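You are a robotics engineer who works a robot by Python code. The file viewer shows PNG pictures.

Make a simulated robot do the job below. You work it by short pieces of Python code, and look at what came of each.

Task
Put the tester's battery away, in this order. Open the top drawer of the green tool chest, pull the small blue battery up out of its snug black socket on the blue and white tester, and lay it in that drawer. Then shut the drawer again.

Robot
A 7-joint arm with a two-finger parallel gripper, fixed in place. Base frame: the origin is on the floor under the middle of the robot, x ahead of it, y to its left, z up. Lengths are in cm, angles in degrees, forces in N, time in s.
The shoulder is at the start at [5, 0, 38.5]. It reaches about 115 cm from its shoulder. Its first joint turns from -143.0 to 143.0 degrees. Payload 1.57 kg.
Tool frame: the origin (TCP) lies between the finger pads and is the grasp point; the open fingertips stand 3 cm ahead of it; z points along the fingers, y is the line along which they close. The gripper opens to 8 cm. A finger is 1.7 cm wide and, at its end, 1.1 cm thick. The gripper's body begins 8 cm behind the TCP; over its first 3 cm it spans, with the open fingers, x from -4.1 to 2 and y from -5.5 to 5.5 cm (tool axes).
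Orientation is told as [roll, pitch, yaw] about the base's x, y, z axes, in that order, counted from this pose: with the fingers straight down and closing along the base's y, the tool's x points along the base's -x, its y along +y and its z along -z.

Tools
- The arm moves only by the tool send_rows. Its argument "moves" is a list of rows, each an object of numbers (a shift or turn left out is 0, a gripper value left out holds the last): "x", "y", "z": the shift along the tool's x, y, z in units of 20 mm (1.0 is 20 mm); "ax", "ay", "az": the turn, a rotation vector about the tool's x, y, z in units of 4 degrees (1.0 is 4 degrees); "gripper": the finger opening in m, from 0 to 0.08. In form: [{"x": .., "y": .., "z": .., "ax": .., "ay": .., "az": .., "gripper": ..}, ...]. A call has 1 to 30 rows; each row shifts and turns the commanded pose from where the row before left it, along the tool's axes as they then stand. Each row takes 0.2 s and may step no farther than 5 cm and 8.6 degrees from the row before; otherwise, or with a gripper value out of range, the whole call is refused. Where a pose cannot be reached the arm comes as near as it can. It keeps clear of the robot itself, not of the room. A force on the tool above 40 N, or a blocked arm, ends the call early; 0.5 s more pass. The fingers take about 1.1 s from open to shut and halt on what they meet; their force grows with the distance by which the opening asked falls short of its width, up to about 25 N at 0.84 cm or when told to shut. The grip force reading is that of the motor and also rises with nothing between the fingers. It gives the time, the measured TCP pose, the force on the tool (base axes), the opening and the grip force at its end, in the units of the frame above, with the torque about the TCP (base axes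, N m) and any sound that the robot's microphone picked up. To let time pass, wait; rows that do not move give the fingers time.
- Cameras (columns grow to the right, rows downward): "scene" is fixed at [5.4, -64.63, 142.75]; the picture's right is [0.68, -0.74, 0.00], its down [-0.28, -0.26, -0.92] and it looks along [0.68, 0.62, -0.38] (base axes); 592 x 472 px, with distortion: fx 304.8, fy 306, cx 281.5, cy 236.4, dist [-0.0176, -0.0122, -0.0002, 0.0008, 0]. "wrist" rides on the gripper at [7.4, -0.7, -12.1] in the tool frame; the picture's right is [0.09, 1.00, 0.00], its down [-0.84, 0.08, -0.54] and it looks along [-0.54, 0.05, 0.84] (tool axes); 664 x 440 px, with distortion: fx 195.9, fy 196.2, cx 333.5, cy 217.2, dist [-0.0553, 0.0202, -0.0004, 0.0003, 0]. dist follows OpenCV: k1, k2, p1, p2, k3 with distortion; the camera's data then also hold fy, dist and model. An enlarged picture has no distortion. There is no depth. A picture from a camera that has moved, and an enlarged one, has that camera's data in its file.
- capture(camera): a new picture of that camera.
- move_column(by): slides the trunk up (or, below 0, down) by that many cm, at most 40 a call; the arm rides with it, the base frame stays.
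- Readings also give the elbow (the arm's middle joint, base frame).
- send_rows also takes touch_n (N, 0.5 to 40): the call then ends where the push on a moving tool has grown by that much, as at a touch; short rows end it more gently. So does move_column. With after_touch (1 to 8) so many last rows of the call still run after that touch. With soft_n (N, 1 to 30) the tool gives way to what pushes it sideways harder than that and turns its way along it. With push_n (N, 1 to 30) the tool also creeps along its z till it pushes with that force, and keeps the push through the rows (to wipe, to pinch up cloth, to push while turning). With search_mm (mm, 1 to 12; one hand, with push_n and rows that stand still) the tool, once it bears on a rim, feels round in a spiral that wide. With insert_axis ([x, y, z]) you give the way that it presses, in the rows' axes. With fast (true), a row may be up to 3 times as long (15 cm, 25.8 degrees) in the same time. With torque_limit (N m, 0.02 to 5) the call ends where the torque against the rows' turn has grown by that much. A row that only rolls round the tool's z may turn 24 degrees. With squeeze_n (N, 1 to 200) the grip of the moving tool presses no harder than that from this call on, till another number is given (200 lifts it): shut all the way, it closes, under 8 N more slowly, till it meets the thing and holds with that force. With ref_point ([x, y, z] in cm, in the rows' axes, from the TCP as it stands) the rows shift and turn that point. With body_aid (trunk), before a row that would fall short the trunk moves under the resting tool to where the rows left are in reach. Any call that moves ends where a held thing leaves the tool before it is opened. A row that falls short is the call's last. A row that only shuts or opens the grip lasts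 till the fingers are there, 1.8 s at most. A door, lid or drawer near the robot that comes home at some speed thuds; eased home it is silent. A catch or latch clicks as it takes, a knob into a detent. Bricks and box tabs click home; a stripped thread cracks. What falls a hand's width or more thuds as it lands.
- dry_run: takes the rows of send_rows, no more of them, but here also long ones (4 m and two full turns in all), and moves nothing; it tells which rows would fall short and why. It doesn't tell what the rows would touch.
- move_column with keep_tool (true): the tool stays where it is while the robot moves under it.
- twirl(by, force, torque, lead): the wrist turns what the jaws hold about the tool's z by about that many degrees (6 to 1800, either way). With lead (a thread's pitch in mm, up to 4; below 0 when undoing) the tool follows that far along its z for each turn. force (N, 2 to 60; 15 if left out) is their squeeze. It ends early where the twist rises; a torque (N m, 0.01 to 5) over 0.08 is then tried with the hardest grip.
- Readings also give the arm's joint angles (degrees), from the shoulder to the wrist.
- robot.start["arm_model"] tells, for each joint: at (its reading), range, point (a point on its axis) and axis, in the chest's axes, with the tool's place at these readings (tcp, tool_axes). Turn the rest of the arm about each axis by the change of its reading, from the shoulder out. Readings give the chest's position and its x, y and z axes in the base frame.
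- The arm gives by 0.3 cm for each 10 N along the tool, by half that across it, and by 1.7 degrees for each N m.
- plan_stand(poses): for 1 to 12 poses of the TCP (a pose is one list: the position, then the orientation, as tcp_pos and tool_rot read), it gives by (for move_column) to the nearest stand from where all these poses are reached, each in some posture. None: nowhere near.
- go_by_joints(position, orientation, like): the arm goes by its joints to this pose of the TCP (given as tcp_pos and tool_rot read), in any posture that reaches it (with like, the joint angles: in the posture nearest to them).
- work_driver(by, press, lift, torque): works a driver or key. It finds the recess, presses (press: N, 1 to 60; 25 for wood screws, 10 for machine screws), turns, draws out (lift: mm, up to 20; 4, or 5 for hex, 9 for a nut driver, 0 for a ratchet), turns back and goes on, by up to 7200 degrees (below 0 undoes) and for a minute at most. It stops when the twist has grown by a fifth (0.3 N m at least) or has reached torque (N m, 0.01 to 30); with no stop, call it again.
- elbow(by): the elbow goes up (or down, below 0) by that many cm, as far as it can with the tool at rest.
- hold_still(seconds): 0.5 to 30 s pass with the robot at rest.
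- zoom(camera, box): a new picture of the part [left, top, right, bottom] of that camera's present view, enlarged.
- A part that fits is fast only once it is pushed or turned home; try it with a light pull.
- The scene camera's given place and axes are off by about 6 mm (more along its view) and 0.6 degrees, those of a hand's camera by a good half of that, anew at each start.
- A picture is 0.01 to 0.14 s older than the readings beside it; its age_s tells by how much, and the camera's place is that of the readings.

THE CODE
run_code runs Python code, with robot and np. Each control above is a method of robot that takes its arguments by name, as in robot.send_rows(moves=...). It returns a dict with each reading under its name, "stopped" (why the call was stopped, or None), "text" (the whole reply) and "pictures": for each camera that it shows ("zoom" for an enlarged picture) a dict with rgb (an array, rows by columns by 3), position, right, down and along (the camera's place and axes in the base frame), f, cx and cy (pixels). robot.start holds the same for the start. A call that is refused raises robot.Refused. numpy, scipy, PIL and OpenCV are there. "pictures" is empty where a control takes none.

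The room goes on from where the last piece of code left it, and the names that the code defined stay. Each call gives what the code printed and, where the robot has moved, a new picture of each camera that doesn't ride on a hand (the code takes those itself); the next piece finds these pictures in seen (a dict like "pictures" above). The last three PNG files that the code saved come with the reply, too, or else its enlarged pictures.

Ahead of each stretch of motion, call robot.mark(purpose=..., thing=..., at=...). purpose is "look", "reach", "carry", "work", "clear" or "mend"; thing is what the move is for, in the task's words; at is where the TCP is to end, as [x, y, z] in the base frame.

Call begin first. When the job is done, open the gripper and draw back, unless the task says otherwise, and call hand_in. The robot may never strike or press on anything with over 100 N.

Request:
begin()

```text
The code runs in /workdir/runs/start0.
time_s: 0.0
tcp_pos: [39.45, 3.92, 73.7]
tool_rot: [0.0, 0.1, 0.0]
force: [-0.1, 0.2, -0.2]
moment: [-0.01, 0.01, 0.0]
gripper_width: 8.02
grasp_force: 0.0
joint angles: [1.9, -1.1, -4.2, 19.2, 8.8, 35.4, 0.1]
elbow: [15.28, 3.79, 99.73]
trunk travel left (down, up): [-10.5, 10.5]
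chest position: [-0.01, 0.03, 47.01]
chest axes: [[1.0, 0.0, -0.0004], [0.0, 1.0, -0.0012], [0.0004, 0.0012, 1.0]]
at 0 s; pictures: scene
```

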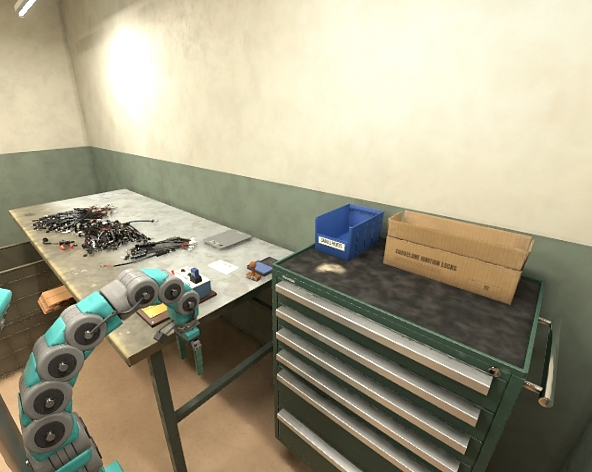

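```python
print({k:v for k,v in robot.start.items() if k not in('pictures','text')})
p=robot.start['pictures']['scene']
print({k:v for k,v in p.items() if k!='rgb'})
r=robot.zoom(camera='scene',box=[130,230,290,350])
r=robot.zoom(camera='scene',box=[250,230,570,472])
r=robot.capture(camera='wrist')
from PIL import Image
Image.fromarray(r['pictures']['wrist']['rgb']).save('w0.png')
print({k:v for k,v in r['pictures']['wrist'].items() if k!='rgb'})
```

```text
{'stopped': None, 'time_s': 0.0, 'tcp_pos': [39.45, 3.92, 73.7], 'tool_rot': [0.0, 0.1, 0.0], 'force': [-0.1, 0.2, -0.2], 'moment': [-0.01, 0.01, 0.0], 'gripper_width': 8.02, 'grasp_force': 0.0, 'joint angles': [1.9, -1.1, -4.2, 19.2, 8.8, 35.4, 0.1], 'elbow': [15.28, 3.79, 99.73], 'trunk travel left (down, up)': [-10.5, 10.5], 'chest position': [-0.01, 0.03, 47.01], 'chest axes': [[1.0, 0.0, -0.0004], [0.0, 1.0, -0.0012], [0.0004, 0.0012, 1.0]], 'arm_model': {'at': [1.91, -1.07, -4.25, 19.19, 8.83, 35.43, 0.11], 'range': [[-141.0, 141.0], [-24.0, 37.0], [-36.0, 36.0], [-17.0, 37.0], [-164.0, 164.0], [-39.0, 39.0], [-172.0, 172.0]], 'point': [[4.98, -0.05, -8.47], [4.57, -0.06, 14.42], [3.77, 0.48, 28.77], [15.46, 3.54, 52.7], [22.36, 3.55, 54.73], [39.4, 3.59, 48.28], [39.4, 3.6, 42.28]], 'axis': [[0.0004, 0.0012, -1.0], [0.0997, 2.9983, 0.0036], [1.9957, -0.0665, 0.1132], [0.165, 3.9535, -0.5853], [0.9597, 0.0016, 0.2812], [-0.0059, 3.0, 0.0032], [0.0005, 0.0011, -1.0]], 'slides': [False, False, False, False, False, False, False], 'tcp': [39.41, 3.61, 26.78], 'tool_axes': [[-1.0, 0.0, -0.0005], [0.0, 1.0, 0.0011], [0.0005, 0.0011, -1.0]]}}
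{'position': array([  5.4 , -64.63, 142.75]), 'right': array([ 0.6768, -0.7362,  0.    ]), 'down': array([-0.283 , -0.2602, -0.9231]), 'along': array([ 0.6796,  0.6248, -0.3845]), 'f': 304.8, 'cx': 281.5, 'cy': 236.4, 'fy': 306.0, 'dist': array([-0.0176, -0.0122, -0.0002,  0.0008,  0.    ]), 'model': 'radial', 'age_s': 0.11}
{'position': array([32.17,  3.09, 85.67]), 'right': array([-0.0916,  0.9958, -0.0014]), 'down': array([0.8368, 0.0777, 0.542 ]), 'along': array([ 0.5398,  0.0485, -0.8405]), 'f': 195.9, 'cx': 333.5, 'cy': 217.2, 'fy': 196.2, 'dist': array([-0.0553,  0.0202, -0.0004,  0.0003,  0.    ]), 'model': 'radial', 'age_s': 0.024}
at 0 s; pictures: w0.png
```

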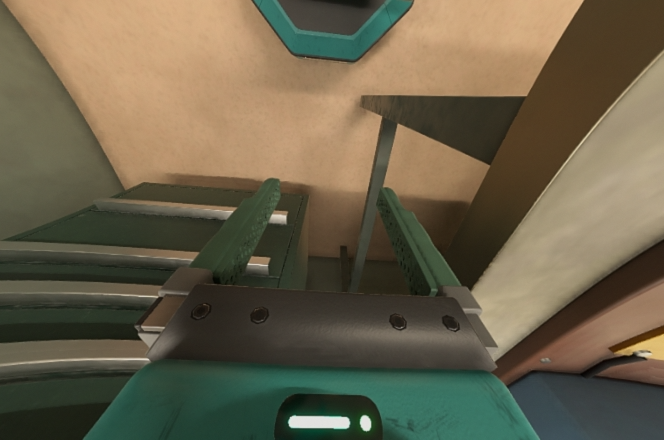

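```python
def sv(p,n): Image.fromarray(p['rgb']).save(n)
Z={}
for n,b in dict(a=[150,250,230,310],b=[250,230,570,472],c=[120,210,300,370]).items():
    r=robot.zoom(camera='scene',box=b); Z[n]=r['pictures']['zoom']; sv(Z[n],f'z{n}.png'); print(Z[n]['rgb'].shape,{k:v for k,v in Z[n].items() if k!='rgb'})
```

```text
(476, 592, 3) {'position': array([  5.4 , -64.63, 142.75]), 'right': array([ 0.6768, -0.7362,  0.    ]), 'down': array([-0.283 , -0.2602, -0.9231]), 'along': array([ 0.6796,  0.6248, -0.3845]), 'f': 2235.2, 'cx': 970.0, 'cy': -82.1, 'age_s': 0.11}
(476, 592, 3) {'position': array([  5.4 , -64.63, 142.75]), 'right': array([ 0.6768, -0.7362,  0.    ]), 'down': array([-0.283 , -0.2602, -0.9231]), 'along': array([ 0.6796,  0.6248, -0.3845]), 'f': 531.1, 'cx': 55.9, 'cy': 25.2, 'age_s': 0.11}
(476, 592, 3) {'position': array([  5.4 , -64.63, 142.75]), 'right': array([ 0.6768, -0.7362,  0.    ]), 'down': array([-0.283 , -0.2602, -0.9231]), 'along': array([ 0.6796,  0.6248, -0.3845]), 'f': 900.0, 'cx': 510.1, 'cy': 78.1, 'age_s': 0.11}
at 0 s; pictures: za.png, zb.png, zc.png
```

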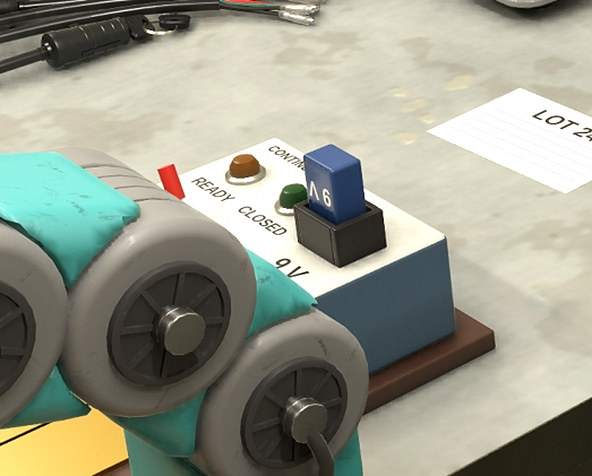

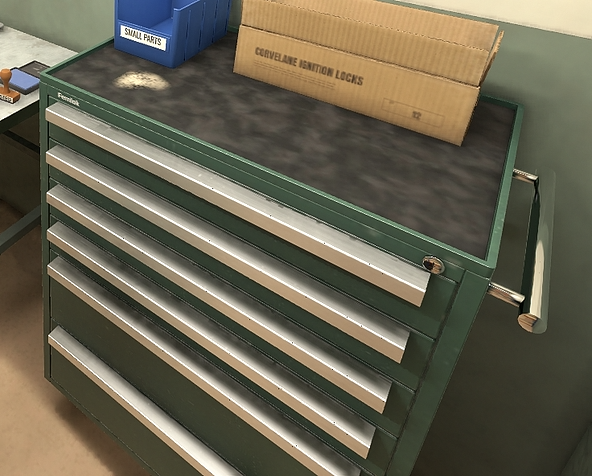

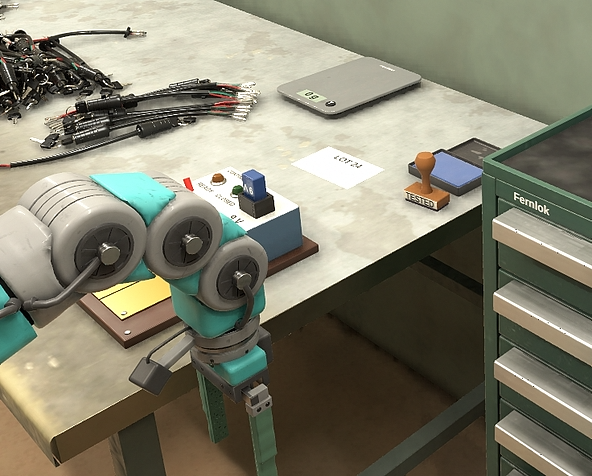

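```python
for n,b in dict(d=[450,340,550,420],e=[260,255,340,320]).items():
    r=robot.zoom(camera='scene',box=b); Z[n]=r['pictures']['zoom']; sv(Z[n],f'z{n}.png'); print(Z[n]['rgb'].shape,{k:v for k,v in Z[n].items() if k in('f','cx','cy')})
r=robot.zoom(camera='wrist',box=[0,150,340,440]); Z['f']=r['pictures']['zoom']; sv(Z['f'],'zf.png'); print(Z['f']['rgb'].shape,{k:v for k,v in Z['f'].items() if k!='rgb'})
```

```text
(476, 592, 3) {'f': 1653.2, 'cx': -921.5, 'cy': -560.6}
(476, 592, 3) {'f': 2236.5, 'cx': 160.0, 'cy': -136.0}
(441, 664, 3) {'position': array([32.17,  3.09, 85.67]), 'right': array([-0.0916,  0.9958, -0.0014]), 'down': array([0.8368, 0.0777, 0.542 ]), 'along': array([ 0.5398,  0.0485, -0.8405]), 'f': 286.9, 'cx': 553.9, 'cy': 101.4, 'age_s': 0.024}
at 0 s; pictures: zd.png, ze.png, zf.png
```

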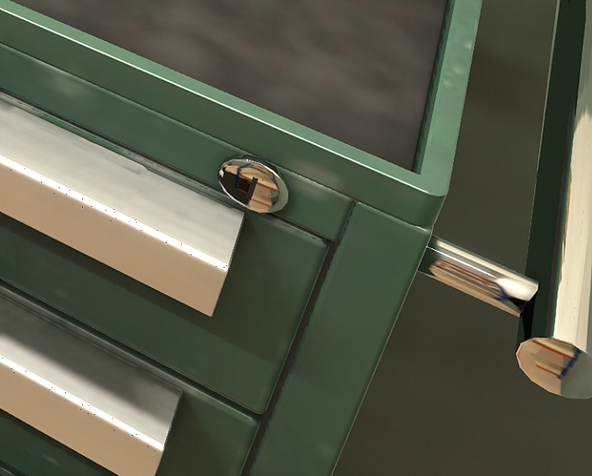

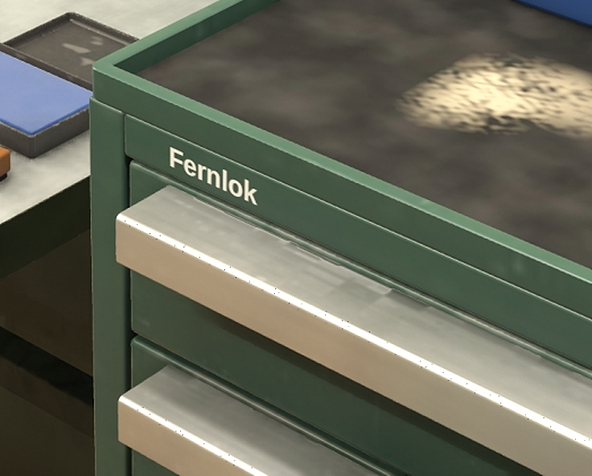

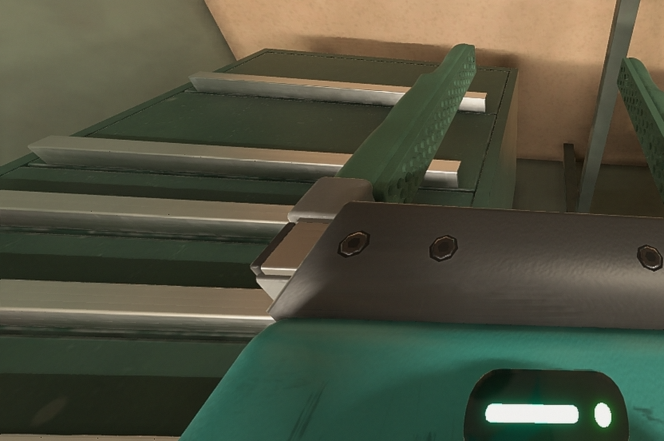

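```python
import cv2
def ray(p,u,v):
    if 'dist' in p and p['dist'] is not None:
        K=np.array([[p['f'],0,p['cx']],[0,p.get('fy',p['f']),p['cy']],[0,0,1]])
        x,y=cv2.undistortPoints(np.array([[[u,v]]],float),K,np.array(p['dist']))[0,0]
    else:
        x=(u-p['cx'])/p['f']; y=(v-p['cy'])/p.get('fy',p['f'])
    d=np.array(p['along'])+x*np.array(p['right'])+y*np.array(p['down'])
    return np.array(p['position'],float),d/np.linalg.norm(d)
def proj(p,X):
    d=np.array(X,float)-p['position']; z=d@p['along']; x=d@p['right']/z; y=d@p['down']/z
    if 'dist' in p and p['dist'] is not None:
        k1,k2,p1,p2,k3=p['dist']; r2=x*x+y*y; s=1+k1*r2+k2*r2*r2+k3*r2**3
        x,y=x*s+2*p1*x*y+p2*(r2+2*x*x), y*s+p1*(r2+2*y*y)+2*p2*x*y
    return np.array([p['cx']+p['f']*x,p['cy']+p.get('fy',p['f'])*y])
def tri(*rs):
    A=np.zeros((3,3));b=np.zeros(3)
    for o,d in rs:
        M=np.eye(3)-np.outer(d,d);A+=M;b+=M@o
    X=np.linalg.solve(A,b)
    return X,[round(float(np.linalg.norm(np.cross(X-o,d))),2) for o,d in rs]
def hit(r,ax,val):
    o,d=r; return o+d*(val-o[ax])/d[ax]
np.set_printoptions(precision=2,suppress=True)
def zm(cam,b,n):
    r=robot.zoom(camera=cam,box=b); Z[n]=r['pictures']['zoom']; sv(Z[n],f'z{n}.png'); return Z[n]
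zm('scene',[255,355,345,445],'g'); zm('wrist',[240,185,340,295],'h'); zm('wrist',[0,170,160,290],'i')
```

```text
at 0 s; pictures: zg.png, zh.png, zi.png
```

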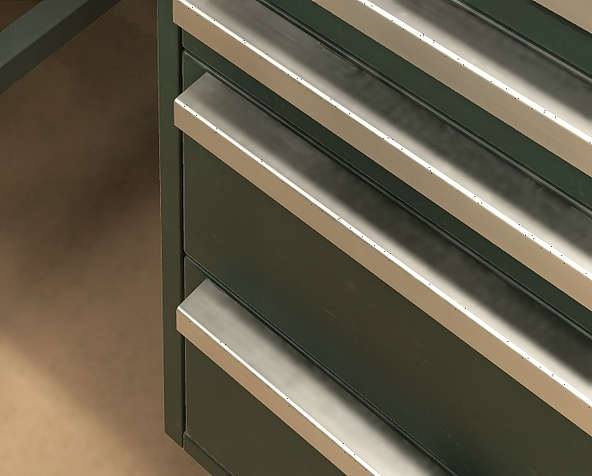

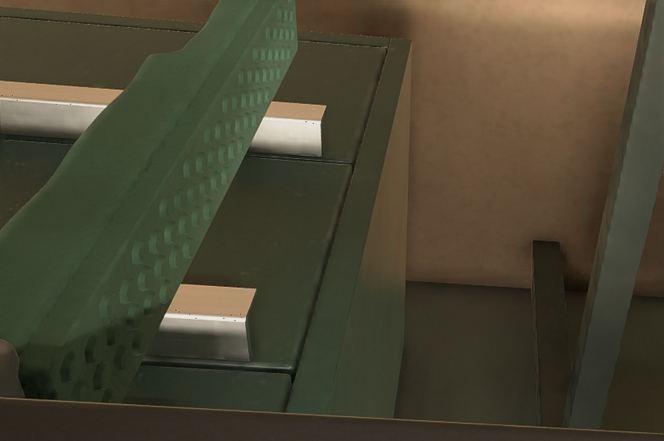

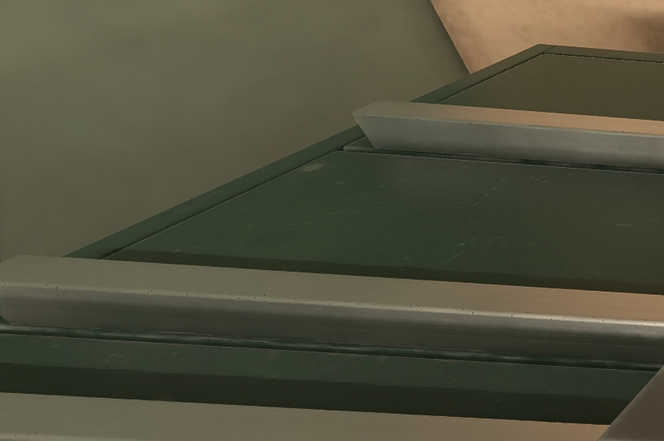

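```python
g,h,i=Z['g'],Z['h'],Z['i']
for n,a,b in [('6 lipbot',(177,330),(326,105)),('6 topfront',(177,308),(321,121)),('6 back',(207,279),(321,156)),('5 lipbot',(174,124),(256,289)),('5 topfront',(175,99),(247,319)),('5 back',(207,72),(249,361)),('chest corner',(165,433),(411,39))]:
    print(n,*tri(ray(g,*a),ray(h,*b)))
# vanishing directions
def plane(p,a,b,q=None):
    n=np.cross(ray(p,*a)[1],ray(q or p,*b)[1]); return n/np.linalg.norm(n)
for nm,n in [('top handle',plane(Z['e'],(117,215),(227,266),Z['d'])),('lip bottom',plane(Z['e'],(116,261),(213,316),Z['d'])),('rim',plane(Z['e'],(93,68),(438,196),Z['d'])),('w6',plane(h,(326,105),(380,101),i)),('w5',plane(h,(256,289),(21,256),i))]:
    d=np.cross(n,[0,0,1]);d/=np.linalg.norm(d);print(nm,d, np.degrees(np.arctan2(d[0],d[1])))
```

```text
6 lipbot [64.46 -8.36 33.25] [0.44, 0.44]
6 topfront [64.53 -8.31 35.49] [0.45, 0.45]
6 back [67.68 -8.41 35.66] [0.46, 0.46]
5 lipbot [64.26 -8.26 53.84] [0.35, 0.35]
5 topfront [64.43 -8.19 55.94] [0.34, 0.34]
5 back [67.55 -8.31 56.14] [0.36, 0.36]
chest corner [67.99 -3.65 13.29] [0.54, 0.54]
top handle [-0.01  1.    0.  ] -0.8197690835503932
lip bottom [-0.01  1.    0.  ] -0.7216546923929049
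rim [-0.01  1.    0.  ] -0.7780889709715247
w6 [-0.01  1.    0.  ] -0.365100762668894
w5 [-0.01  1.    0.  ] -0.3793611846125607
at 0 s; pictures: none, as the robot has not moved
```

```python
e,d=Z['e'],Z['d']
print('L topfront',hit(ray(e,117,215),0,64.4),hit(ray(e,117,215),1,-8.3))
print('L lipbot',hit(ray(e,116,261),0,64.4))
print('L back',hit(ray(e,168,185),0,67.6))
print('R topfront',hit(ray(d,227,266),0,64.8))
print('R lipbot',hit(ray(d,213,316),0,64.8))
print('R back',hit(ray(d,245,212),0,68.0))
print('drawer front TL',hit(ray(e,131,160),0,67.6),'BL',hit(ray(e,132,331),0,67.6))
print('drawer front TR',hit(ray(d,329,243),0,68),'BR',hit(ray(d,263,412),0,68))
print('2nd L topfront',hit(ray(e,119,398),0,64.4),hit(ray(e,118,440),0,64.4))
print('rim',hit(ray(e,93,68),0,67.6),hit(ray(d,440,196),0,68))
for n,a in [('6',(177,308)),('5',(175,99))]: print(n,hit(ray(g,*a),0,64.4))
# bench: guess
a=Z['a']
for z in (75,80,85,90,95): print(z,hit(ray(a,331,153),2,z),hit(ray(Z['c'],52,437),2,z))
zm('wrist',[440,200,664,440],'j');zm('scene',[0,170,300,472],'k')
```

```text
L topfront [64.4  -7.91 92.55] [64.   -8.3  92.89]
L lipbot [64.4  -7.83 90.23]
L back [67.6  -7.92 92.61]
R topfront [ 64.8  -65.62  92.91]
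R lipbot [ 64.8  -65.73  90.52]
R back [ 68.   -65.62  92.92]
drawer front TL [67.6  -5.72 92.99] BL [67.6  -5.72 84.08]
drawer front TR [ 68.   -68.11  93.26] BR [ 68.   -68.13  84.57]
2nd L topfront [64.4  -7.94 83.23] [64.4  -7.85 80.95]
rim [67.6  -3.45 96.73] [ 68.   -70.32  97.14]
6 [64.4  -8.13 34.8 ]
5 [64.4  -8.09 55.41]
75 [69.6  49.02 75.  ] [25.41 16.01 75.  ]
80 [64.86 40.64 80.  ] [23.93 10.06 80.  ]
85 [60.12 32.25 85.  ] [22.45  4.1  85.  ]
90 [55.39 23.86 90.  ] [20.98 -1.85 90.  ]
95 [50.65 15.47 95.  ] [19.5 -7.8 95. ]
at 0 s; pictures: zj.png, zk.png
```

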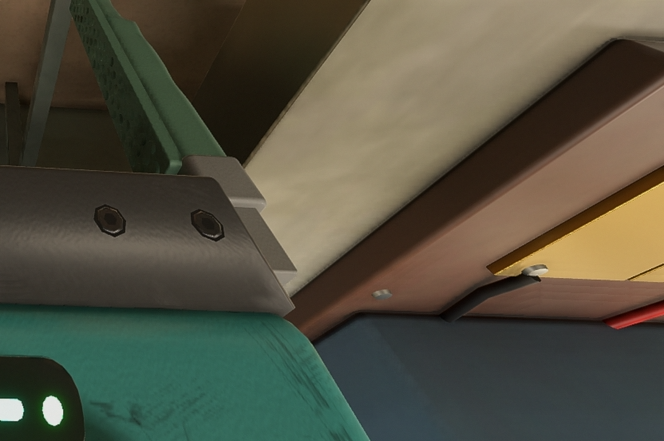

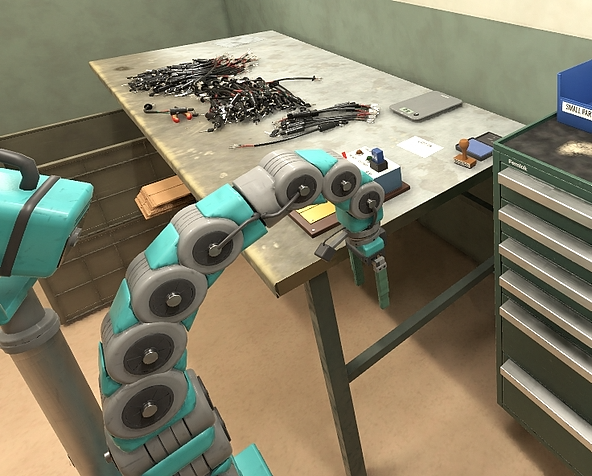

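```python
zm('scene',[120,290,220,370],'l');zm('wrist',[440,0,664,220],'m');zm('wrist',[540,230,664,400],'n')
```

```text
at 0 s; pictures: zl.png, zm.png, zn.png
```

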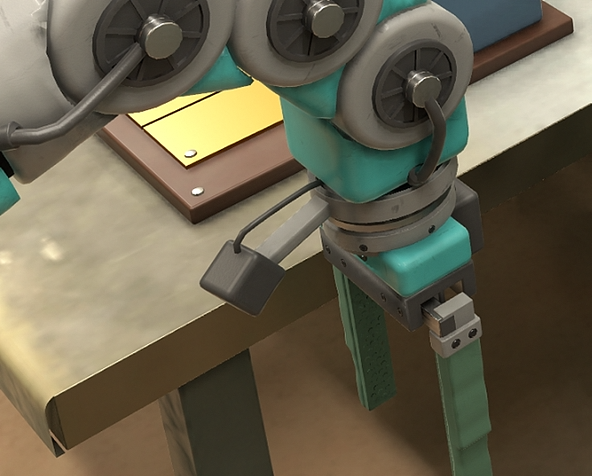

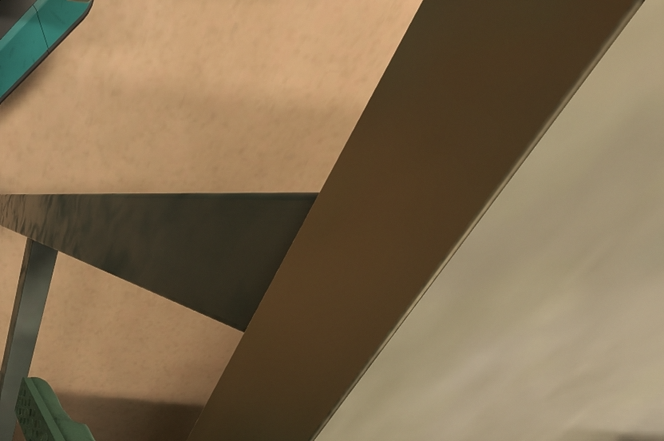

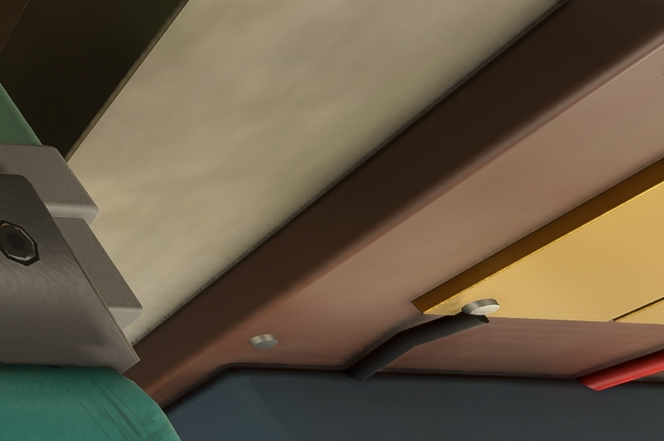

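```python
l,m,n,j=Z['l'],Z['m'],Z['n'],Z['j']
def line2(p,a,b,q,c,d,x):
    n1=plane(p,a,b);n2=plane(q,c,d)
    return np.linalg.solve(np.array([n1,n2,[1,0,0]]),[n1@p['position'],n2@q['position'],x])
for x in (30,40,50):
    print('bench edge',line2(l,(55,397),(592,104),m,(644,0),(314,440),x), 'board bottom',line2(l,(193,223),(573,30),n,(566,0),(134,345),x))
print(tri(ray(l,193,223),ray(j,617,38)))
for z in (86,88,90,92):print(z,hit(ray(a,331,153),2,z))
print(robot.start['text'])
```

```text
bench edge [30.    4.73 84.34] board bottom [30.   19.29 78.26]
bench edge [40.    3.03 85.81] board bottom [40.   19.09 78.45]
bench edge [50.    1.33 87.27] board bottom [50.   18.9  78.65]
(array([35.5 , 19.72, 78.04]), [0.23, 0.23])
86 [59.18 30.57 86.  ]
88 [57.28 27.22 88.  ]
90 [55.39 23.86 90.  ]
92 [53.49 20.51 92.  ]
time_s: 0.0
tcp_pos: [39.45, 3.92, 73.7]
tool_rot: [0.0, 0.1, 0.0]
force: [-0.1, 0.2, -0.2]
moment: [-0.01, 0.01, 0.0]
gripper_width: 8.02
grasp_force: 0.0
joint angles: [1.9, -1.1, -4.2, 19.2, 8.8, 35.4, 0.1]
elbow: [15.28, 3.79, 99.73]
trunk travel left (down, up): [-10.5, 10.5]
chest position: [-0.01, 0.03, 47.01]
chest axes: [[1.0, 0.0, -0.0004], [0.0, 1.0, -0.0012], [0.0004, 0.0012, 1.0]]
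at 0 s; pictures: none, as the robot has not moved
```

```python
from scipy.spatial.transform import Rotation as Ro, Slerp
from scipy.optimize import least_squares
R0=np.diag([-1.,1,-1])
def rot(rpy): return Ro.from_euler('xyz',rpy,degrees=True).as_matrix()@R0
def rpy(R): return Ro.from_matrix(R@R0.T).as_euler('xyz',degrees=True)
def rv(ax,deg): return Ro.from_rotvec(np.radians(deg)*np.array(ax,float)).as_matrix()
def fk(q,cz=47.01):
    p=np.array([5.,0,cz]);R=rv([0,0,-1],q[0]);P=[p.copy()]
    for ax,a_,nn in (([0,1,0],q[1],3),([1,0,0],q[2],2),([0,1,0],q[3],4)):
        S=rv(ax,a_)
        for k in range(nn):
            R=R@S;p=p+7.2*R[:,2];P.append(p)
    R=R@rv([0,0,1],q[4]);p=p+6.3*R[:,2];P.append(p)
    S=rv([0,1,0],q[5])
    for L in (7.2,7.2,21.5):
        R=R@S;p=p+L*R[:,2];P.append(p)
    R=R@rv([0,0,1],q[6])
    return p,R,np.array(P)
q0=np.array(robot.start['arm_model']['at']);lim=np.array(robot.start['arm_model']['range'])
print(fk(q0)[0],fk(q0)[1])
def ik(p,R,qs,cz=47.01,w=0.02):
    mult=np.array([1,3,2,4,1,3,1])
    def f(q):
        pp,RR,_=fk(q,cz)
        return np.r_[pp-p,30*Ro.from_matrix(RR@R.T).as_rotvec(),w*np.radians(q-qs)*mult]
    s=least_squares(f,np.clip(qs,lim[:,0]+.01,lim[:,1]-.01),bounds=(lim[:,0],lim[:,1]))
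    return s.x,np.linalg.norm(s.fun[:6])
def Rzx(z,x):
    z=np.array(z,float);z/=np.linalg.norm(z);x=np.array(x,float);x-=z*(x@z);x/=np.linalg.norm(x);return np.c_[x,np.cross(z,x),z]
for nm,R in (('cam+y',Rzx([1,0,0],[0,1,0])),('cam-y',Rzx([1,0,0],[0,-1,0]))):
  for y in (-25,-37):
    qs=q0.copy();qs[0]=40
    for x in (64,56,48,42):
        q,er=ik(np.array([x,y,91.5]),R,qs);qs=q;print(nm,y,x,q.round(0),round(er,2))
for th in (0,30,45,60,75,90):
    R=rot([0,-th,0]);qs=q0.copy();qs[0]=-25
    q,er=ik(np.array([55,24,89])-2.3*R[:,2],R,qs);print('bat',th,q.round(0),round(er,2))
# tester geometry
c0=hit(ray(a,494,349),2,78.1);print('board far corner',c0,hit(ray(a,494,332),1,c0[1]))
zb_=hit(ray(a,494,332),1,c0[1])[2]
c1=hit(ray(a,455,335),2,zb_);t1=hit(ray(a,446,236),1,c1[1]);print('box',c1,t1,hit(ray(a,275,138),2,t1[2]),hit(ray(a,313,296),2,t1[2]))
s0=hit(ray(a,338,268),2,t1[2]);print('socket',s0,hit(ray(a,386,247),2,t1[2]),hit(ray(a,299,243),2,t1[2]),hit(ray(a,335,231),1,s0[1]))
```

```text
[39.45  3.7  73.76] [[-1.  0.  0.]
 [ 0.  1. -0.]
 [-0. -0. -1.]]
cam+y -25 64 [ 33.   1.   6.  24.  94.  11. -18.] 0.0
cam+y -25 56 [ 41.  -2.   8.  27.  89.  13. -18.] 0.0
cam+y -25 48 [ 52.  -4.  10.  29.  81.  15. -15.] 0.0
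cam+y -25 42 [ 63.  -6.  12.  30.  73.  17. -11.] 0.0
cam+y -37 64 [29.  5. 15. 18. 60. 13.  0.] 0.0
cam+y -37 56 [36.  2. 18. 21. 57. 13. -2.] 0.0
cam+y -37 48 [46.  0. 20. 23. 52. 15. -2.] 0.0
cam+y -37 42 [54. -1. 21. 24. 48. 17. -1.] 0.0
cam-y -25 64 [  -4.   -3.   32.   20.  -47.    5. -107.] 0.0
cam-y -25 56 [  10.   -6.   33.   24.  -49.    5. -105.] 0.0
cam-y -25 48 [  23.   -8.   36.   26.  -43.    7. -112.] 0.0
cam-y -25 42 [  38.   -9.   36.   28.  -19.    8. -132.] 0.0
cam-y -37 64 [  -3.    1.   31.   13.    2.   11. -154.] 0.0
cam-y -37 56 [   9.   -2.   32.   17.   -3.   11. -152.] 0.0
cam-y -37 48 [  21.   -4.   34.   20.   -6.   12. -151.] 0.0
cam-y -37 42 [  29.   -6.   36.   21.   -7.   14. -150.] 0.0
bat 0 [-26.   8.  -0.   6.   0.  39.  26.] 11.77
bat 30 [-39.   9.   1.   3. -22.  39.  24.] 0.45
bat 45 [-18.   2.  -9.  12.  -0.  28.  27.] 0.0
bat 60 [-15.  -2. -15.  18.   7.  19.  28.] 0.0
bat 75 [-17.  -5. -23.  23.  17.  10.  29.] 0.0
bat 90 [-23.  -6. -33.  27.  31.   3.  30.] 0.0
board far corner [60.67 19.43 78.1 ] [60.76 19.43 79.08]
box [59.25 20.67 79.08] [59.32 20.67 84.88] [59.12 36.17 84.88] [51.73 20.7  84.88]
socket [53.95 22.02 84.88] [56.68 21.98 84.88] [53.96 25.5  84.88] [54.04 22.02 86.92]
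at 0 s; pictures: none, as the robot has not moved
```

```python
from scipy.interpolate import CubicSpline
from scipy.spatial.transform import RotationSpline
S={'p':np.array(robot.start['tcp_pos'],float),'R':rot(robot.start['tool_rot']),'q':q0.copy(),'g':0.08}
def rows_from(poses,p=None,R=None,g=None):
    p=S['p'] if p is None else p;R=S['R'] if R is None else R;out=[]
    for k,(pp,RR) in enumerate(poses):
        s=R.T@(pp-p)/2;w=np.degrees(Ro.from_matrix(R.T@RR).as_rotvec())/4
        r=dict(zip(('x','y','z','ax','ay','az'),[round(float(v),4) for v in np.r_[s,w]]))
        if g is not None and g[k] is not None:r['gripper']=float(g[k])
        out.append(r);p,R=pp,RR
    return out
def path(wps,vs=3.0,va=7.0,ramp=0.25,start=None):
    W=[start or (S['p'],S['R'])]+[(np.array(p,float),R) for p,R in wps]
    t=[0]
    for (p1,R1),(p2,R2) in zip(W,W[1:]):
        t.append(t[-1]+max(np.linalg.norm(p2-p1)/vs,np.degrees(Ro.from_matrix(R1.T@R2).magnitude())/va,1e-3))
    cs=CubicSpline(t,[w[0] for w in W],bc_type='natural');sl=Slerp(t,Ro.from_matrix([w[1] for w in W]))
    tt=np.linspace(0,t[-1],400);P=cs(tt);Q=sl(tt)
    c=np.r_[0,np.cumsum(np.maximum(np.linalg.norm(np.diff(P,axis=0),axis=1)/vs,np.degrees((Q[:-1].inv()*Q[1:]).magnitude())/va))]
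    n=max(2,int(np.ceil(c[-1]/(1-ramp))));u=(np.arange(n)+.5)/n
    v=np.minimum(1,np.minimum(u,1-u)/ramp);s=np.cumsum(v)/v.sum()
    ts=np.clip(np.interp(s*c[-1],c,tt),0,t[-1])
    return [(cs(x),sl(x).as_matrix()) for x in ts]
def upd(r):
    S['p']=np.array(r['tcp_pos'],float);S['R']=rot(r['tool_rot']);S['q']=np.array(r['joint angles']);S['r']=r;print(r['text']);return r
def sim(poses,every=3):
    q=S['q'].copy()
    for k,(p,R) in enumerate(poses):
        q,er=ik(p,R,q)
        if k%every==0 or er>.05 or k==len(poses)-1:print(k,p.round(1),'tip',(p+3*R[:,2]).round(1),'cam',(p+R@[7.4,-.7,-12.1]).round(1),q.round(0),round(er,2))
RH=Rzx([1,0,0],[0,1,0])
P1=path([([57,-36,91.5],RH)])
sim(P1);rows=rows_from(P1);print(len(rows))
print(robot.dry_run(moves=rows+[{'z':3.3},{'z':-4},{'z':-4},{'z':-4},{'z':-2}])['text'])
```

```text
0 [39.5  3.7 73.8] tip [39.6  3.7 70.8] cam [32.1  3.  85.9] [ 2. -1. -4. 19.  9. 35.  0.] 0.0
3 [40.9  0.7 75.1] tip [41.2  1.  72.2] cam [32.3 -0.4 86.4] [ 7. -2. -2. 19. 10. 34.  1.] 0.0
6 [43.6 -5.6 78. ] tip [44.6 -4.9 75.2] cam [32.9 -6.8 87.1] [17. -2.  4. 20. 12. 31.  1.] 0.0
9 [ 46.7 -12.6  81.1] tip [ 48.4 -11.6  78.8] cam [ 34.1 -12.9  87.6] [26. -1.  9. 20. 15. 28.  3.] 0.0
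12 [ 49.8 -19.5  84.1] tip [ 52.  -18.5  82.5] cam [ 36.1 -18.1  88. ] [31. -1. 13. 20. 21. 24.  5.] 0.0
15 [ 52.8 -26.4  87.2] tip [ 55.6 -25.7  86.3] cam [ 39.2 -22.7  88.7] [33.  0. 17. 20. 28. 19.  7.] 0.0
18 [ 55.6 -32.8  90.1] tip [ 58.6 -32.5  89.8] cam [ 42.8 -26.6  89.9] [30.  1. 21. 20. 36. 14.  6.] 0.0
21 [ 56.9 -35.8  91.4] tip [ 59.9 -35.8  91.4] cam [ 44.8 -28.5  90.7] [27.  1. 22. 20. 41. 12.  5.] 0.0
22 [ 57.  -36.   91.5] tip [ 60.  -36.   91.5] cam [ 44.9 -28.6  90.8] [27.  1. 23. 20. 41. 11.  5.] 0.0
23
every row is in reach
at 0 s; pictures: scene
```

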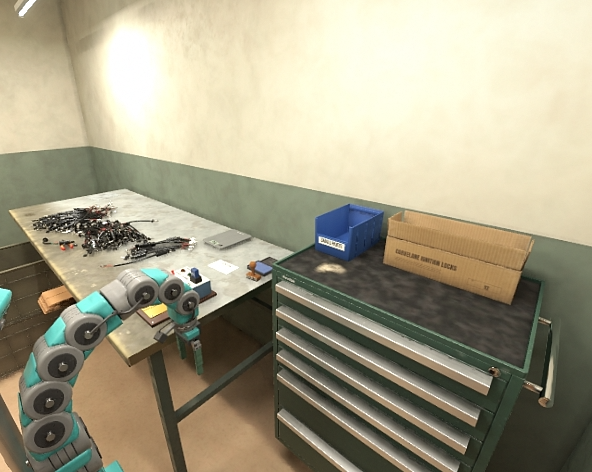

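```python
robot.mark(purpose='reach',thing='top drawer handle of the green tool chest',at=[63.6,-36,91.5])
rows=rows_from(P1,g=[None]*10+[0.055]*13)
r=upd(robot.send_rows(moves=rows))
w1=robot.capture(camera='wrist')['pictures']['wrist'];sv(w1,'w1.png')
zm('scene',[135,250,225,335],'o');zm('scene',[290,290,410,390],'p')
```

```text
time_s: 5.5
tcp_pos: [56.99, -36.24, 91.51]
tool_rot: [90.0, 0.1, -90.1]
force: [-0.4, 0.2, -0.2]
moment: [0.01, 0.01, 0.01]
gripper_width: 5.52
grasp_force: 0.0
joint angles: [16.2, -0.2, 28.4, 18.5, 16.2, 10.4, 18.3]
elbow: [10.18, -25.89, 88.11]
joints allow a turn about the tool's z of: [180.0, -210.0]
trunk travel left (down, up): [-10.5, 10.5]
chest position: [0.03, -0.02, 46.97]
chest axes: [[1.0, 0.0, -0.0003], [0.0, 1.0, 0.0008], [0.0003, -0.0008, 1.0]]
at 6 s; pictures: scene, w1.png, zo.png, zp.png
```

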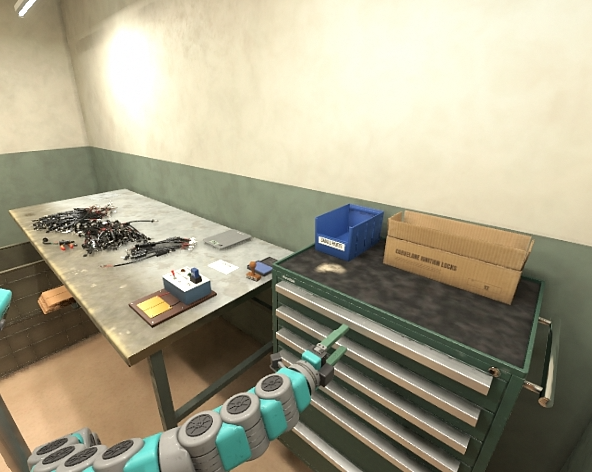

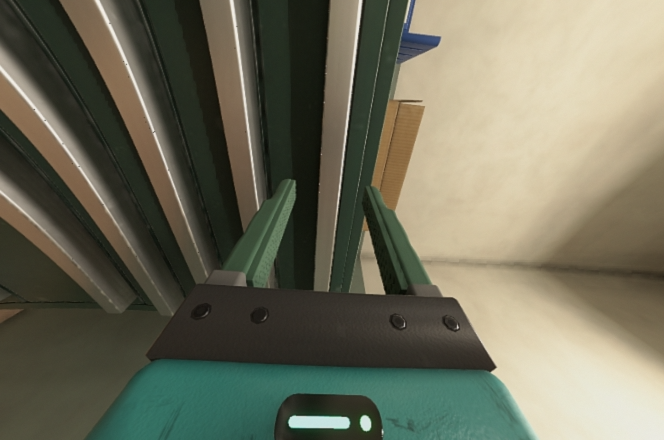

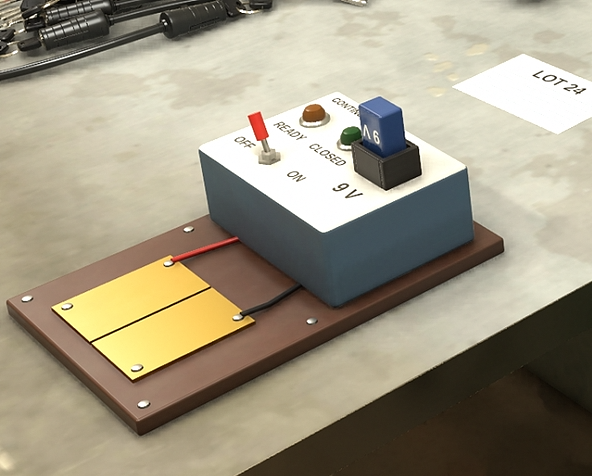

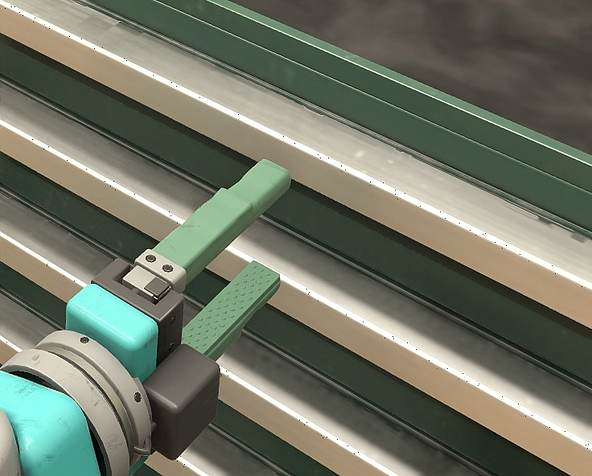

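```python
q_=zm('wrist',[260,130,410,230],'q')
pz=Z['p']
for s in (1,-1):
  for sx in (1,-1):
    X=S['p']+S['R']@[sx*.85,s*2.76,3];print(s,sx,X,proj(pz,X),proj(q_,X))
for y in (-34,-42):
  for z in (90.35,92.75):print(y,z,proj(q_,[64.6,y,z]))
```

```text
1 1 [ 59.99 -35.4   94.27] [269.92 169.2 ] [484.61 257.11]
1 -1 [ 59.99 -37.1   94.27] [298.88 184.12] [468.4  334.58]
-1 1 [ 59.99 -35.39  88.75] [261.42 253.48] [194.28 232.23]
-1 -1 [ 59.99 -37.09  88.75] [289.43 269.16] [193.54 312.28]
-34 90.35 [292.56 100.39]
-34 92.75 [398.27 110.12]
-42 90.35 [272.56 395.3 ]
-42 92.75 [359.03 401.81]
at 6 s; pictures: zq.png
```

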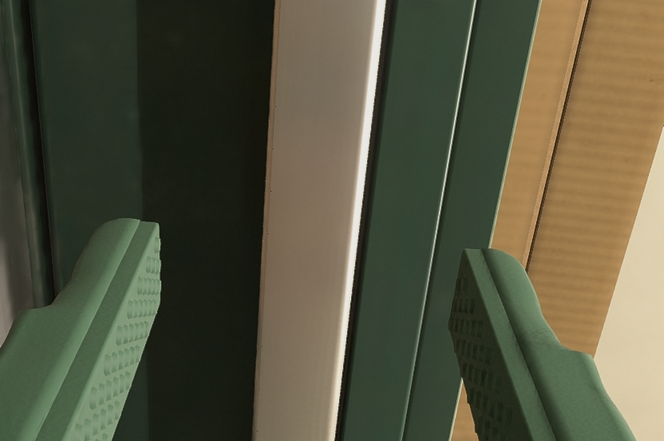

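```python
RS=rot(robot.start['tool_rot']);R1=S['R'].copy();p1=S['p'].copy();pS=np.array(robot.start['tcp_pos'])
def cor(p,c,Rt=None):
    o=dict(p)
    if Rt is None: dp=c[0:3];dR=Ro.from_rotvec(np.radians(c[3:6])).as_matrix()
    else: dp=Rt@c[6:9];dR=Ro.from_rotvec(Rt@np.radians(c[9:12])).as_matrix()
    o['position']=p['position']+dp
    for k in('right','down','along'):o[k]=dR@p[k]
    return o
def res(v):
    c=v[:12];x0,yl,yaw,L,hh,dep,z1,z2,z5,z6,tipz,tipy=v[12:24];B=v[24:27]
    def H(s,dx,z): return np.array([x0,yl,z])+rv([0,0,1],yaw)@[dx,-s,0]
    out=list(c/np.r_[[.45]*3,[.45]*3,[.3]*3,[.3]*3])+[(tipz-3)/.1,(tipy-.1)/.1]
    def ob(p,X,uv,sg,Rt=None): out.extend((proj(cor(p,c,Rt),X)-uv)/sg)
    def ln(p,A,B_,uv,sg,Rt=None):
        pc=cor(p,c,Rt);a_=proj(pc,A);b_=proj(pc,B_);t=(b_-a_)/np.linalg.norm(b_-a_);dd=np.array(uv)-a_;out.append((t[0]*dd[1]-t[1]*dd[0])/sg)
    for X,ua,ub in [(H(0,0,z6-hh),(177,330),(326,105)),(H(0,0,z6),(177,308),(321,121)),(H(0,dep,z6),(207,279),(321,156)),(H(0,0,z5-hh),(174,124),(256,289)),(H(0,0,z5),(175,99),(247,319)),(H(0,dep,z5),(207,72),(249,361))]:
        ob(Z['g'],X,ua,2);ob(Z['h'],X,ub,2,RS)
    ob(Z['i'],H(L,0,z6),(353,114),3,RS);ob(Z['i'],H(L,0,z6-hh),(380,101),3,RS);ob(Z['i'],H(L,0,z5-hh),(21,256),3,RS)
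    for X,u in [(H(0,0,z1),(117,215)),(H(0,0,z1-hh),(116,261)),(H(0,dep,z1),(168,185)),(H(0,0,z2),(119,398))]:ob(Z['e'],X,u,2)
    for X,u in [(H(L,0,z1),(227,266)),(H(L,0,z1-hh),(213,316)),(H(L,dep,z1),(245,212))]:ob(Z['d'],X,u,2)
    for u in((275,2),(252,438)):ln(Z['q'],H(24,0,z1-hh),H(34,0,z1-hh),u,2,R1)
    for u in((385,2),(337,438)):ln(Z['q'],H(24,0,z1),H(34,0,z1),u,2,R1)
    T=lambda sx,s:p1+R1@[sx*.8,s*(2.76+tipy),tipz]
    ob(Z['q'],T(1,1),(464,249),3,R1);ob(Z['q'],T(1,-1),(159,223),3,R1)
    ob(Z['p'],T(1,-1),(253,261),2);ob(Z['p'],T(-1,-1),(280,276),2)
    ob(Z['l'],B,(193,223),2);ob(Z['j'],B,(617,38),4,RS)
    return np.array(out)
v0=np.r_[np.zeros(12),64.4,-8.2,0,57.7,2.3,3.2,92.7,83.4,56,35.5,3,.1,35.5,19.7,78]
s=least_squares(res,v0);V=s.x;C=V[:12]
print(V[:12],V[12:],s.fun,sep='\n');print(np.sqrt(np.diag(np.linalg.inv(s.jac.T@s.jac))))
```

```text
[-0.   -0.42  0.01  0.4  -0.17 -0.26 -0.31  0.48  0.1  -0.28  0.31  0.14]
[65.25 -7.8   0.01 58.21  2.39  3.29 92.78 83.38 55.48 34.85  2.99  0.09
 36.08 20.32 78.07]
[-0.01 -0.94  0.02  0.89 -0.37 -0.58 -1.05  1.59  0.35 -0.94  1.03  0.45
 -0.12 -0.07  0.15  0.21  0.05 -0.08  0.01 -0.02 -0.43 -0.18 -0.18 -0.28
  0.4  -0.24  0.39  0.18  0.33 -0.13 -0.27 -0.19 -1.03  0.4  -0.4  -0.38
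  0.63 -0.26 -0.73 -0.1   0.36 -0.16  0.39  0.18 -0.24 -0.46  0.55  0.52
  0.07 -0.07 -0.12  0.    0.57  0.54 -0.96 -0.29  0.32 -0.05  0.27  0.46
  0.24 -1.01  0.16 -0.08  0.03  0.25  0.37  0.05  0.02 -0.16 -0.23  0.24
 -0.03  0.35]
[0.24 0.24 0.29 0.11 0.13 0.19 0.1  0.06 0.19 0.13 0.18 0.14 0.11 0.08
 0.18 0.15 0.04 0.07 0.05 0.13 0.19 0.27 0.09 0.05 0.25 0.81 0.54]
at 6 s; pictures: none, as the robot has not moved
```

```python
robot.mark(purpose='reach',thing='top drawer handle of the green tool chest',at=[64.5,-36.3,91.6])
rows=rows_from(path([([64.5,-36.3,91.6],RH)],vs=1.6))
r=upd(robot.send_rows(moves=rows+[{'gripper':0.0}]))
zm('scene',[300,280,420,380],'p');zm('wrist',[240,120,430,260],'q2')
```

```text
time_s: 8.8
tcp_pos: [64.63, -36.36, 91.57]
tool_rot: [90.1, 0.0, -90.1]
force: [0.4, 2.5, 0.0]
moment: [0.44, 0.31, -0.15]
gripper_width: 2.39
grasp_force: 25.5
joint angles: [6.4, 2.8, 27.1, 14.9, 20.2, 10.7, 18.0]
elbow: [17.61, -25.67, 88.03]
joints allow a turn about the tool's z of: [170.0, -210.0]
trunk travel left (down, up): [-10.5, 10.5]
chest position: [0.07, -0.01, 46.97]
chest axes: [[1.0, 0.0001, -0.0011], [-0.0001, 1.0, 0.0007], [0.0011, -0.0007, 1.0]]
at 9 s; pictures: scene, zp.png, zq2.png
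```

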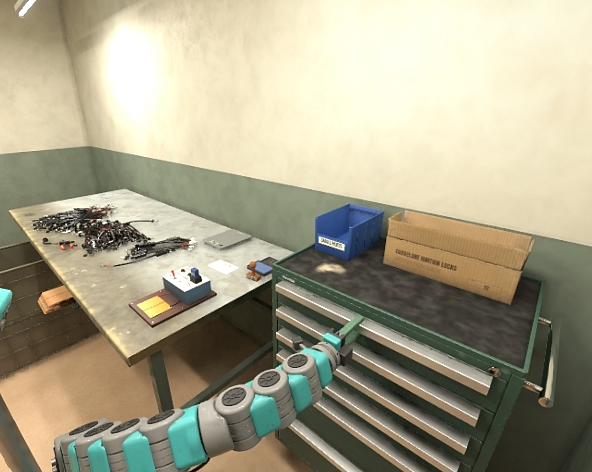

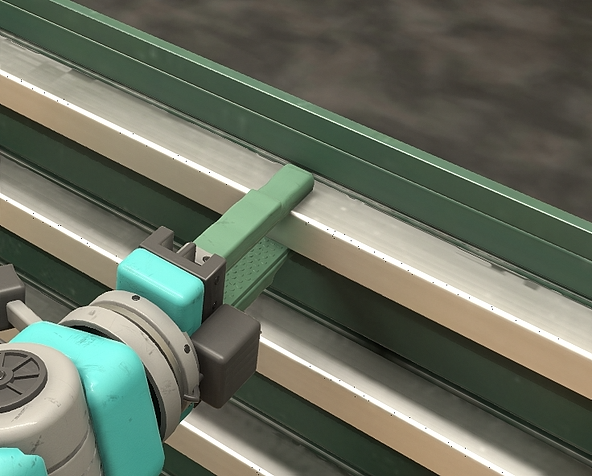

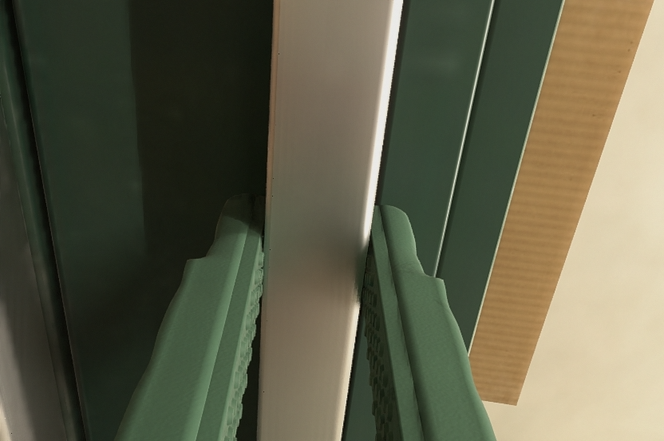

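```python
tgt=[41.6,-36.36,91.57]
rows=rows_from(path([(tgt,S['R'])],vs=1.5,ramp=0.3))
dr=robot.dry_run(moves=rows+[{'z':-2}]);print(len(rows),dr['text'])
if 'every row' in dr['text']:
    robot.mark(purpose='work',thing='top drawer of the green tool chest',at=tgt)
    r=upd(robot.send_rows(moves=rows))
    zm('scene',[190,260,530,472],'r');sv(robot.capture(camera='wrist')['pictures']['wrist'],'w2.png')
```

```text
22 every row is in reach
time_s: 13.5
tcp_pos: [41.45, -36.3, 91.53]
tool_rot: [90.2, 0.0, -90.1]
force: [4.0, 1.2, -0.6]
moment: [0.11, 0.18, 0.05]
gripper_width: 2.39
grasp_force: 25.7
joint angles: [39.7, -3.8, 31.0, 22.3, 14.5, 13.8, 17.6]
elbow: [-3.38, -22.69, 87.29]
joints allow a turn about the tool's z of: [180.0, -200.0]
trunk travel left (down, up): [-10.5, 10.5]
chest position: [0.02, -0.01, 46.94]
chest axes: [[1.0, 0.0, 0.0], [0.0, 1.0, 0.0006], [0.0, -0.0006, 1.0]]
at 14 s; pictures: scene, zr.png, w2.png
```

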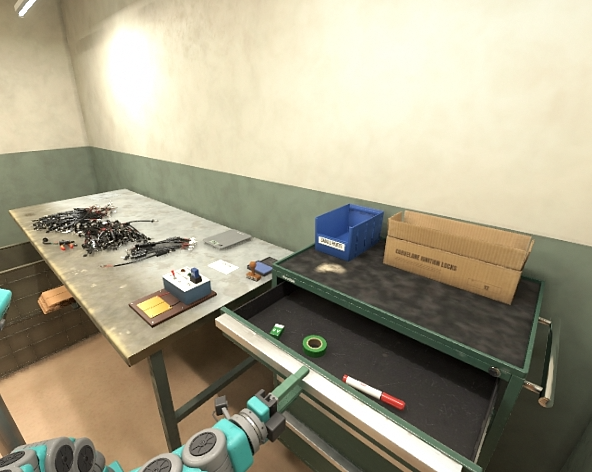

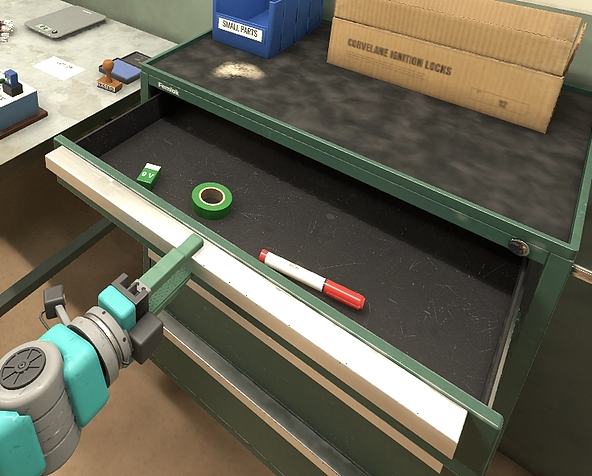

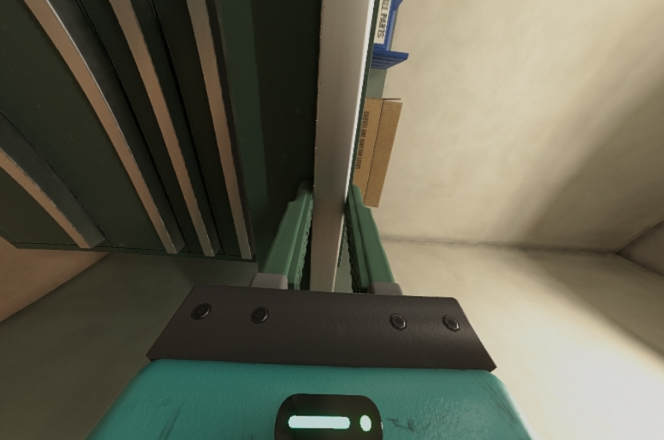

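```python
zr=cor(Z['r'],C)
for nm,u,z in [('green bat',(149,172),86.8),('tape',(211,196),87),('marker a',(262,256),86),('marker b',(362,303),86)]:print(nm,hit(ray(zr,*u),2,z))
print('floor/left wall',hit(ray(zr,162,117),1,-7.2),hit(ray(zr,102,156),1,-7.2))
print('handle',hit(ray(zr,47,155),2,92.78),hit(ray(zr,457,442),2,92.78))
zm('scene',[170,255,220,295],'s');zm('scene',[205,270,335,370],'t')
```

```text
green bat [ 55.4  -17.61  86.8 ]
tape [ 57.55 -28.81  87.  ]
marker a [ 53.73 -40.37  86.  ]
marker b [ 55.81 -53.37  86.  ]
floor/left wall [70.32 -7.2  85.7 ] [54.21 -7.2  85.37]
handle [42.31 -8.11 92.78] [ 42.15 -65.99  92.78]
at 14 s; pictures: zs.png, zt.png
```

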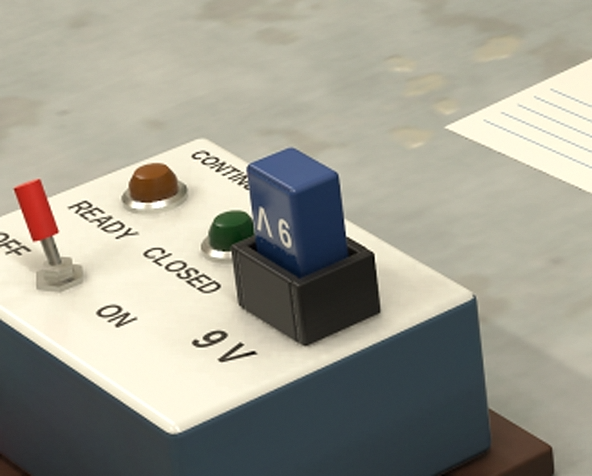

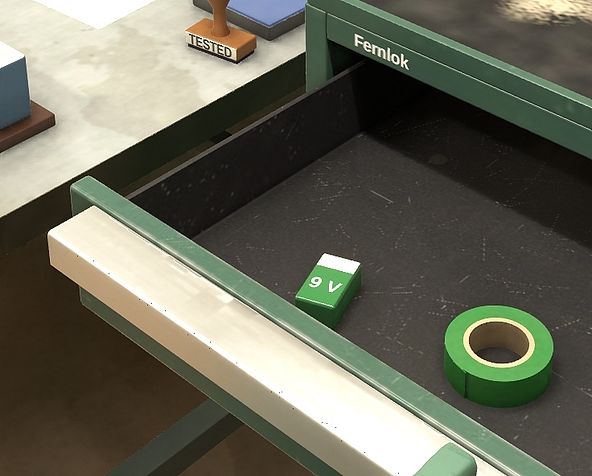

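```python
zo=cor(Z['o'],C);zn=cor(Z['n'],C,RS);zs=cor(Z['s'],C)
print('screw',*tri(ray(zo,311,321),ray(zn,263,341)))
print('screw brass',*tri(ray(zo,238,317),ray(zn,481,307)))
print('brass corner',*tri(ray(zo,256,321),ray(zn,422,314)))
print('box corner',*tri(ray(zo,335,308),ray(zn,228,367)))
b0=hit(ray(zo,140,435),2,78.07);print('board',b0,hit(ray(zo,138,422),1,b0[1]))
for zb_ in (79.1,79.4):
    c1=hit(ray(zo,335,308),2,zb_);t1=hit(ray(zo,323,233),1,c1[1]);print('box',c1,t1,hit(ray(zo,467,166),2,t1[2]),hit(ray(zo,198,147),2,t1[2]))
    s0=hit(ray(zs,305,346),2,t1[2]);s1=hit(ray(zs,301,286),1,s0[1]);print('socket',s0,s1)
    cs_=[hit(ray(zs,*u),2,s1[2]) for u in((301,286),(376,251),(231,246))];print(cs_,'centre',(cs_[1]+cs_[2])/2)
    cc=(cs_[1]+cs_[2])/2
    top=hit(ray(zs,293,168),1,cc[1]);print('top',top,[hit(ray(zs,*u),2,top[2]) for u in((246,164),(291,145),(340,172),(295,192))])
    print('green lamp',hit(ray(zs,233,245),2,t1[2]),'switch',hit(ray(zs,59,280),2,t1[2]))
```

```text
screw [47.94 21.17 79.34] [0.01, 0.01]
screw brass [44.87 24.58 79.63] [0.02, 0.02]
brass corner [45.42 23.43 79.6 ] [0.06, 0.06]
box corner [49.69 21.25 79.37] [0.02, 0.02]
board [36.13 20.26 78.07] [36.16 20.26 78.98]
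box [49.88 21.6  79.1 ] [49.81 21.6  84.74] [60.75 21.76 84.74] [49.89 37.63 84.74]
socket [55.31 23.08 84.74] [55.43 23.08 86.82]
[array([55.43, 23.08, 86.82]), array([58.23, 23.2 , 86.82]), array([55.35, 26.87, 86.82])] centre [56.79 25.04 86.82]
top [56.78 25.04 89.68] [array([55.95, 26.36, 89.68]), array([57.6 , 26.41, 89.68]), array([57.62, 23.72, 89.68]), array([55.95, 23.65, 89.68])]
green lamp [57.29 30.31 84.74] switch [52.3  32.47 84.74]
box [49.67 21.19 79.4 ] [49.6  21.19 85.01] [60.49 21.35 85.01] [49.68 37.15 85.01]
socket [55.08 22.66 85.01] [55.2  22.66 87.08]
[array([55.2 , 22.66, 87.08]), array([57.98, 22.79, 87.08]), array([55.12, 26.44, 87.08])] centre [56.55 24.61 87.08]
top [56.54 24.61 89.93] [array([55.71, 25.93, 89.93]), array([57.35, 25.98, 89.93]), array([57.37, 23.31, 89.93]), array([55.72, 23.23, 89.93])]
green lamp [57.05 29.86 85.01] switch [52.08 32.01 85.01]
at 14 s; pictures: none, as the robot has not moved
```

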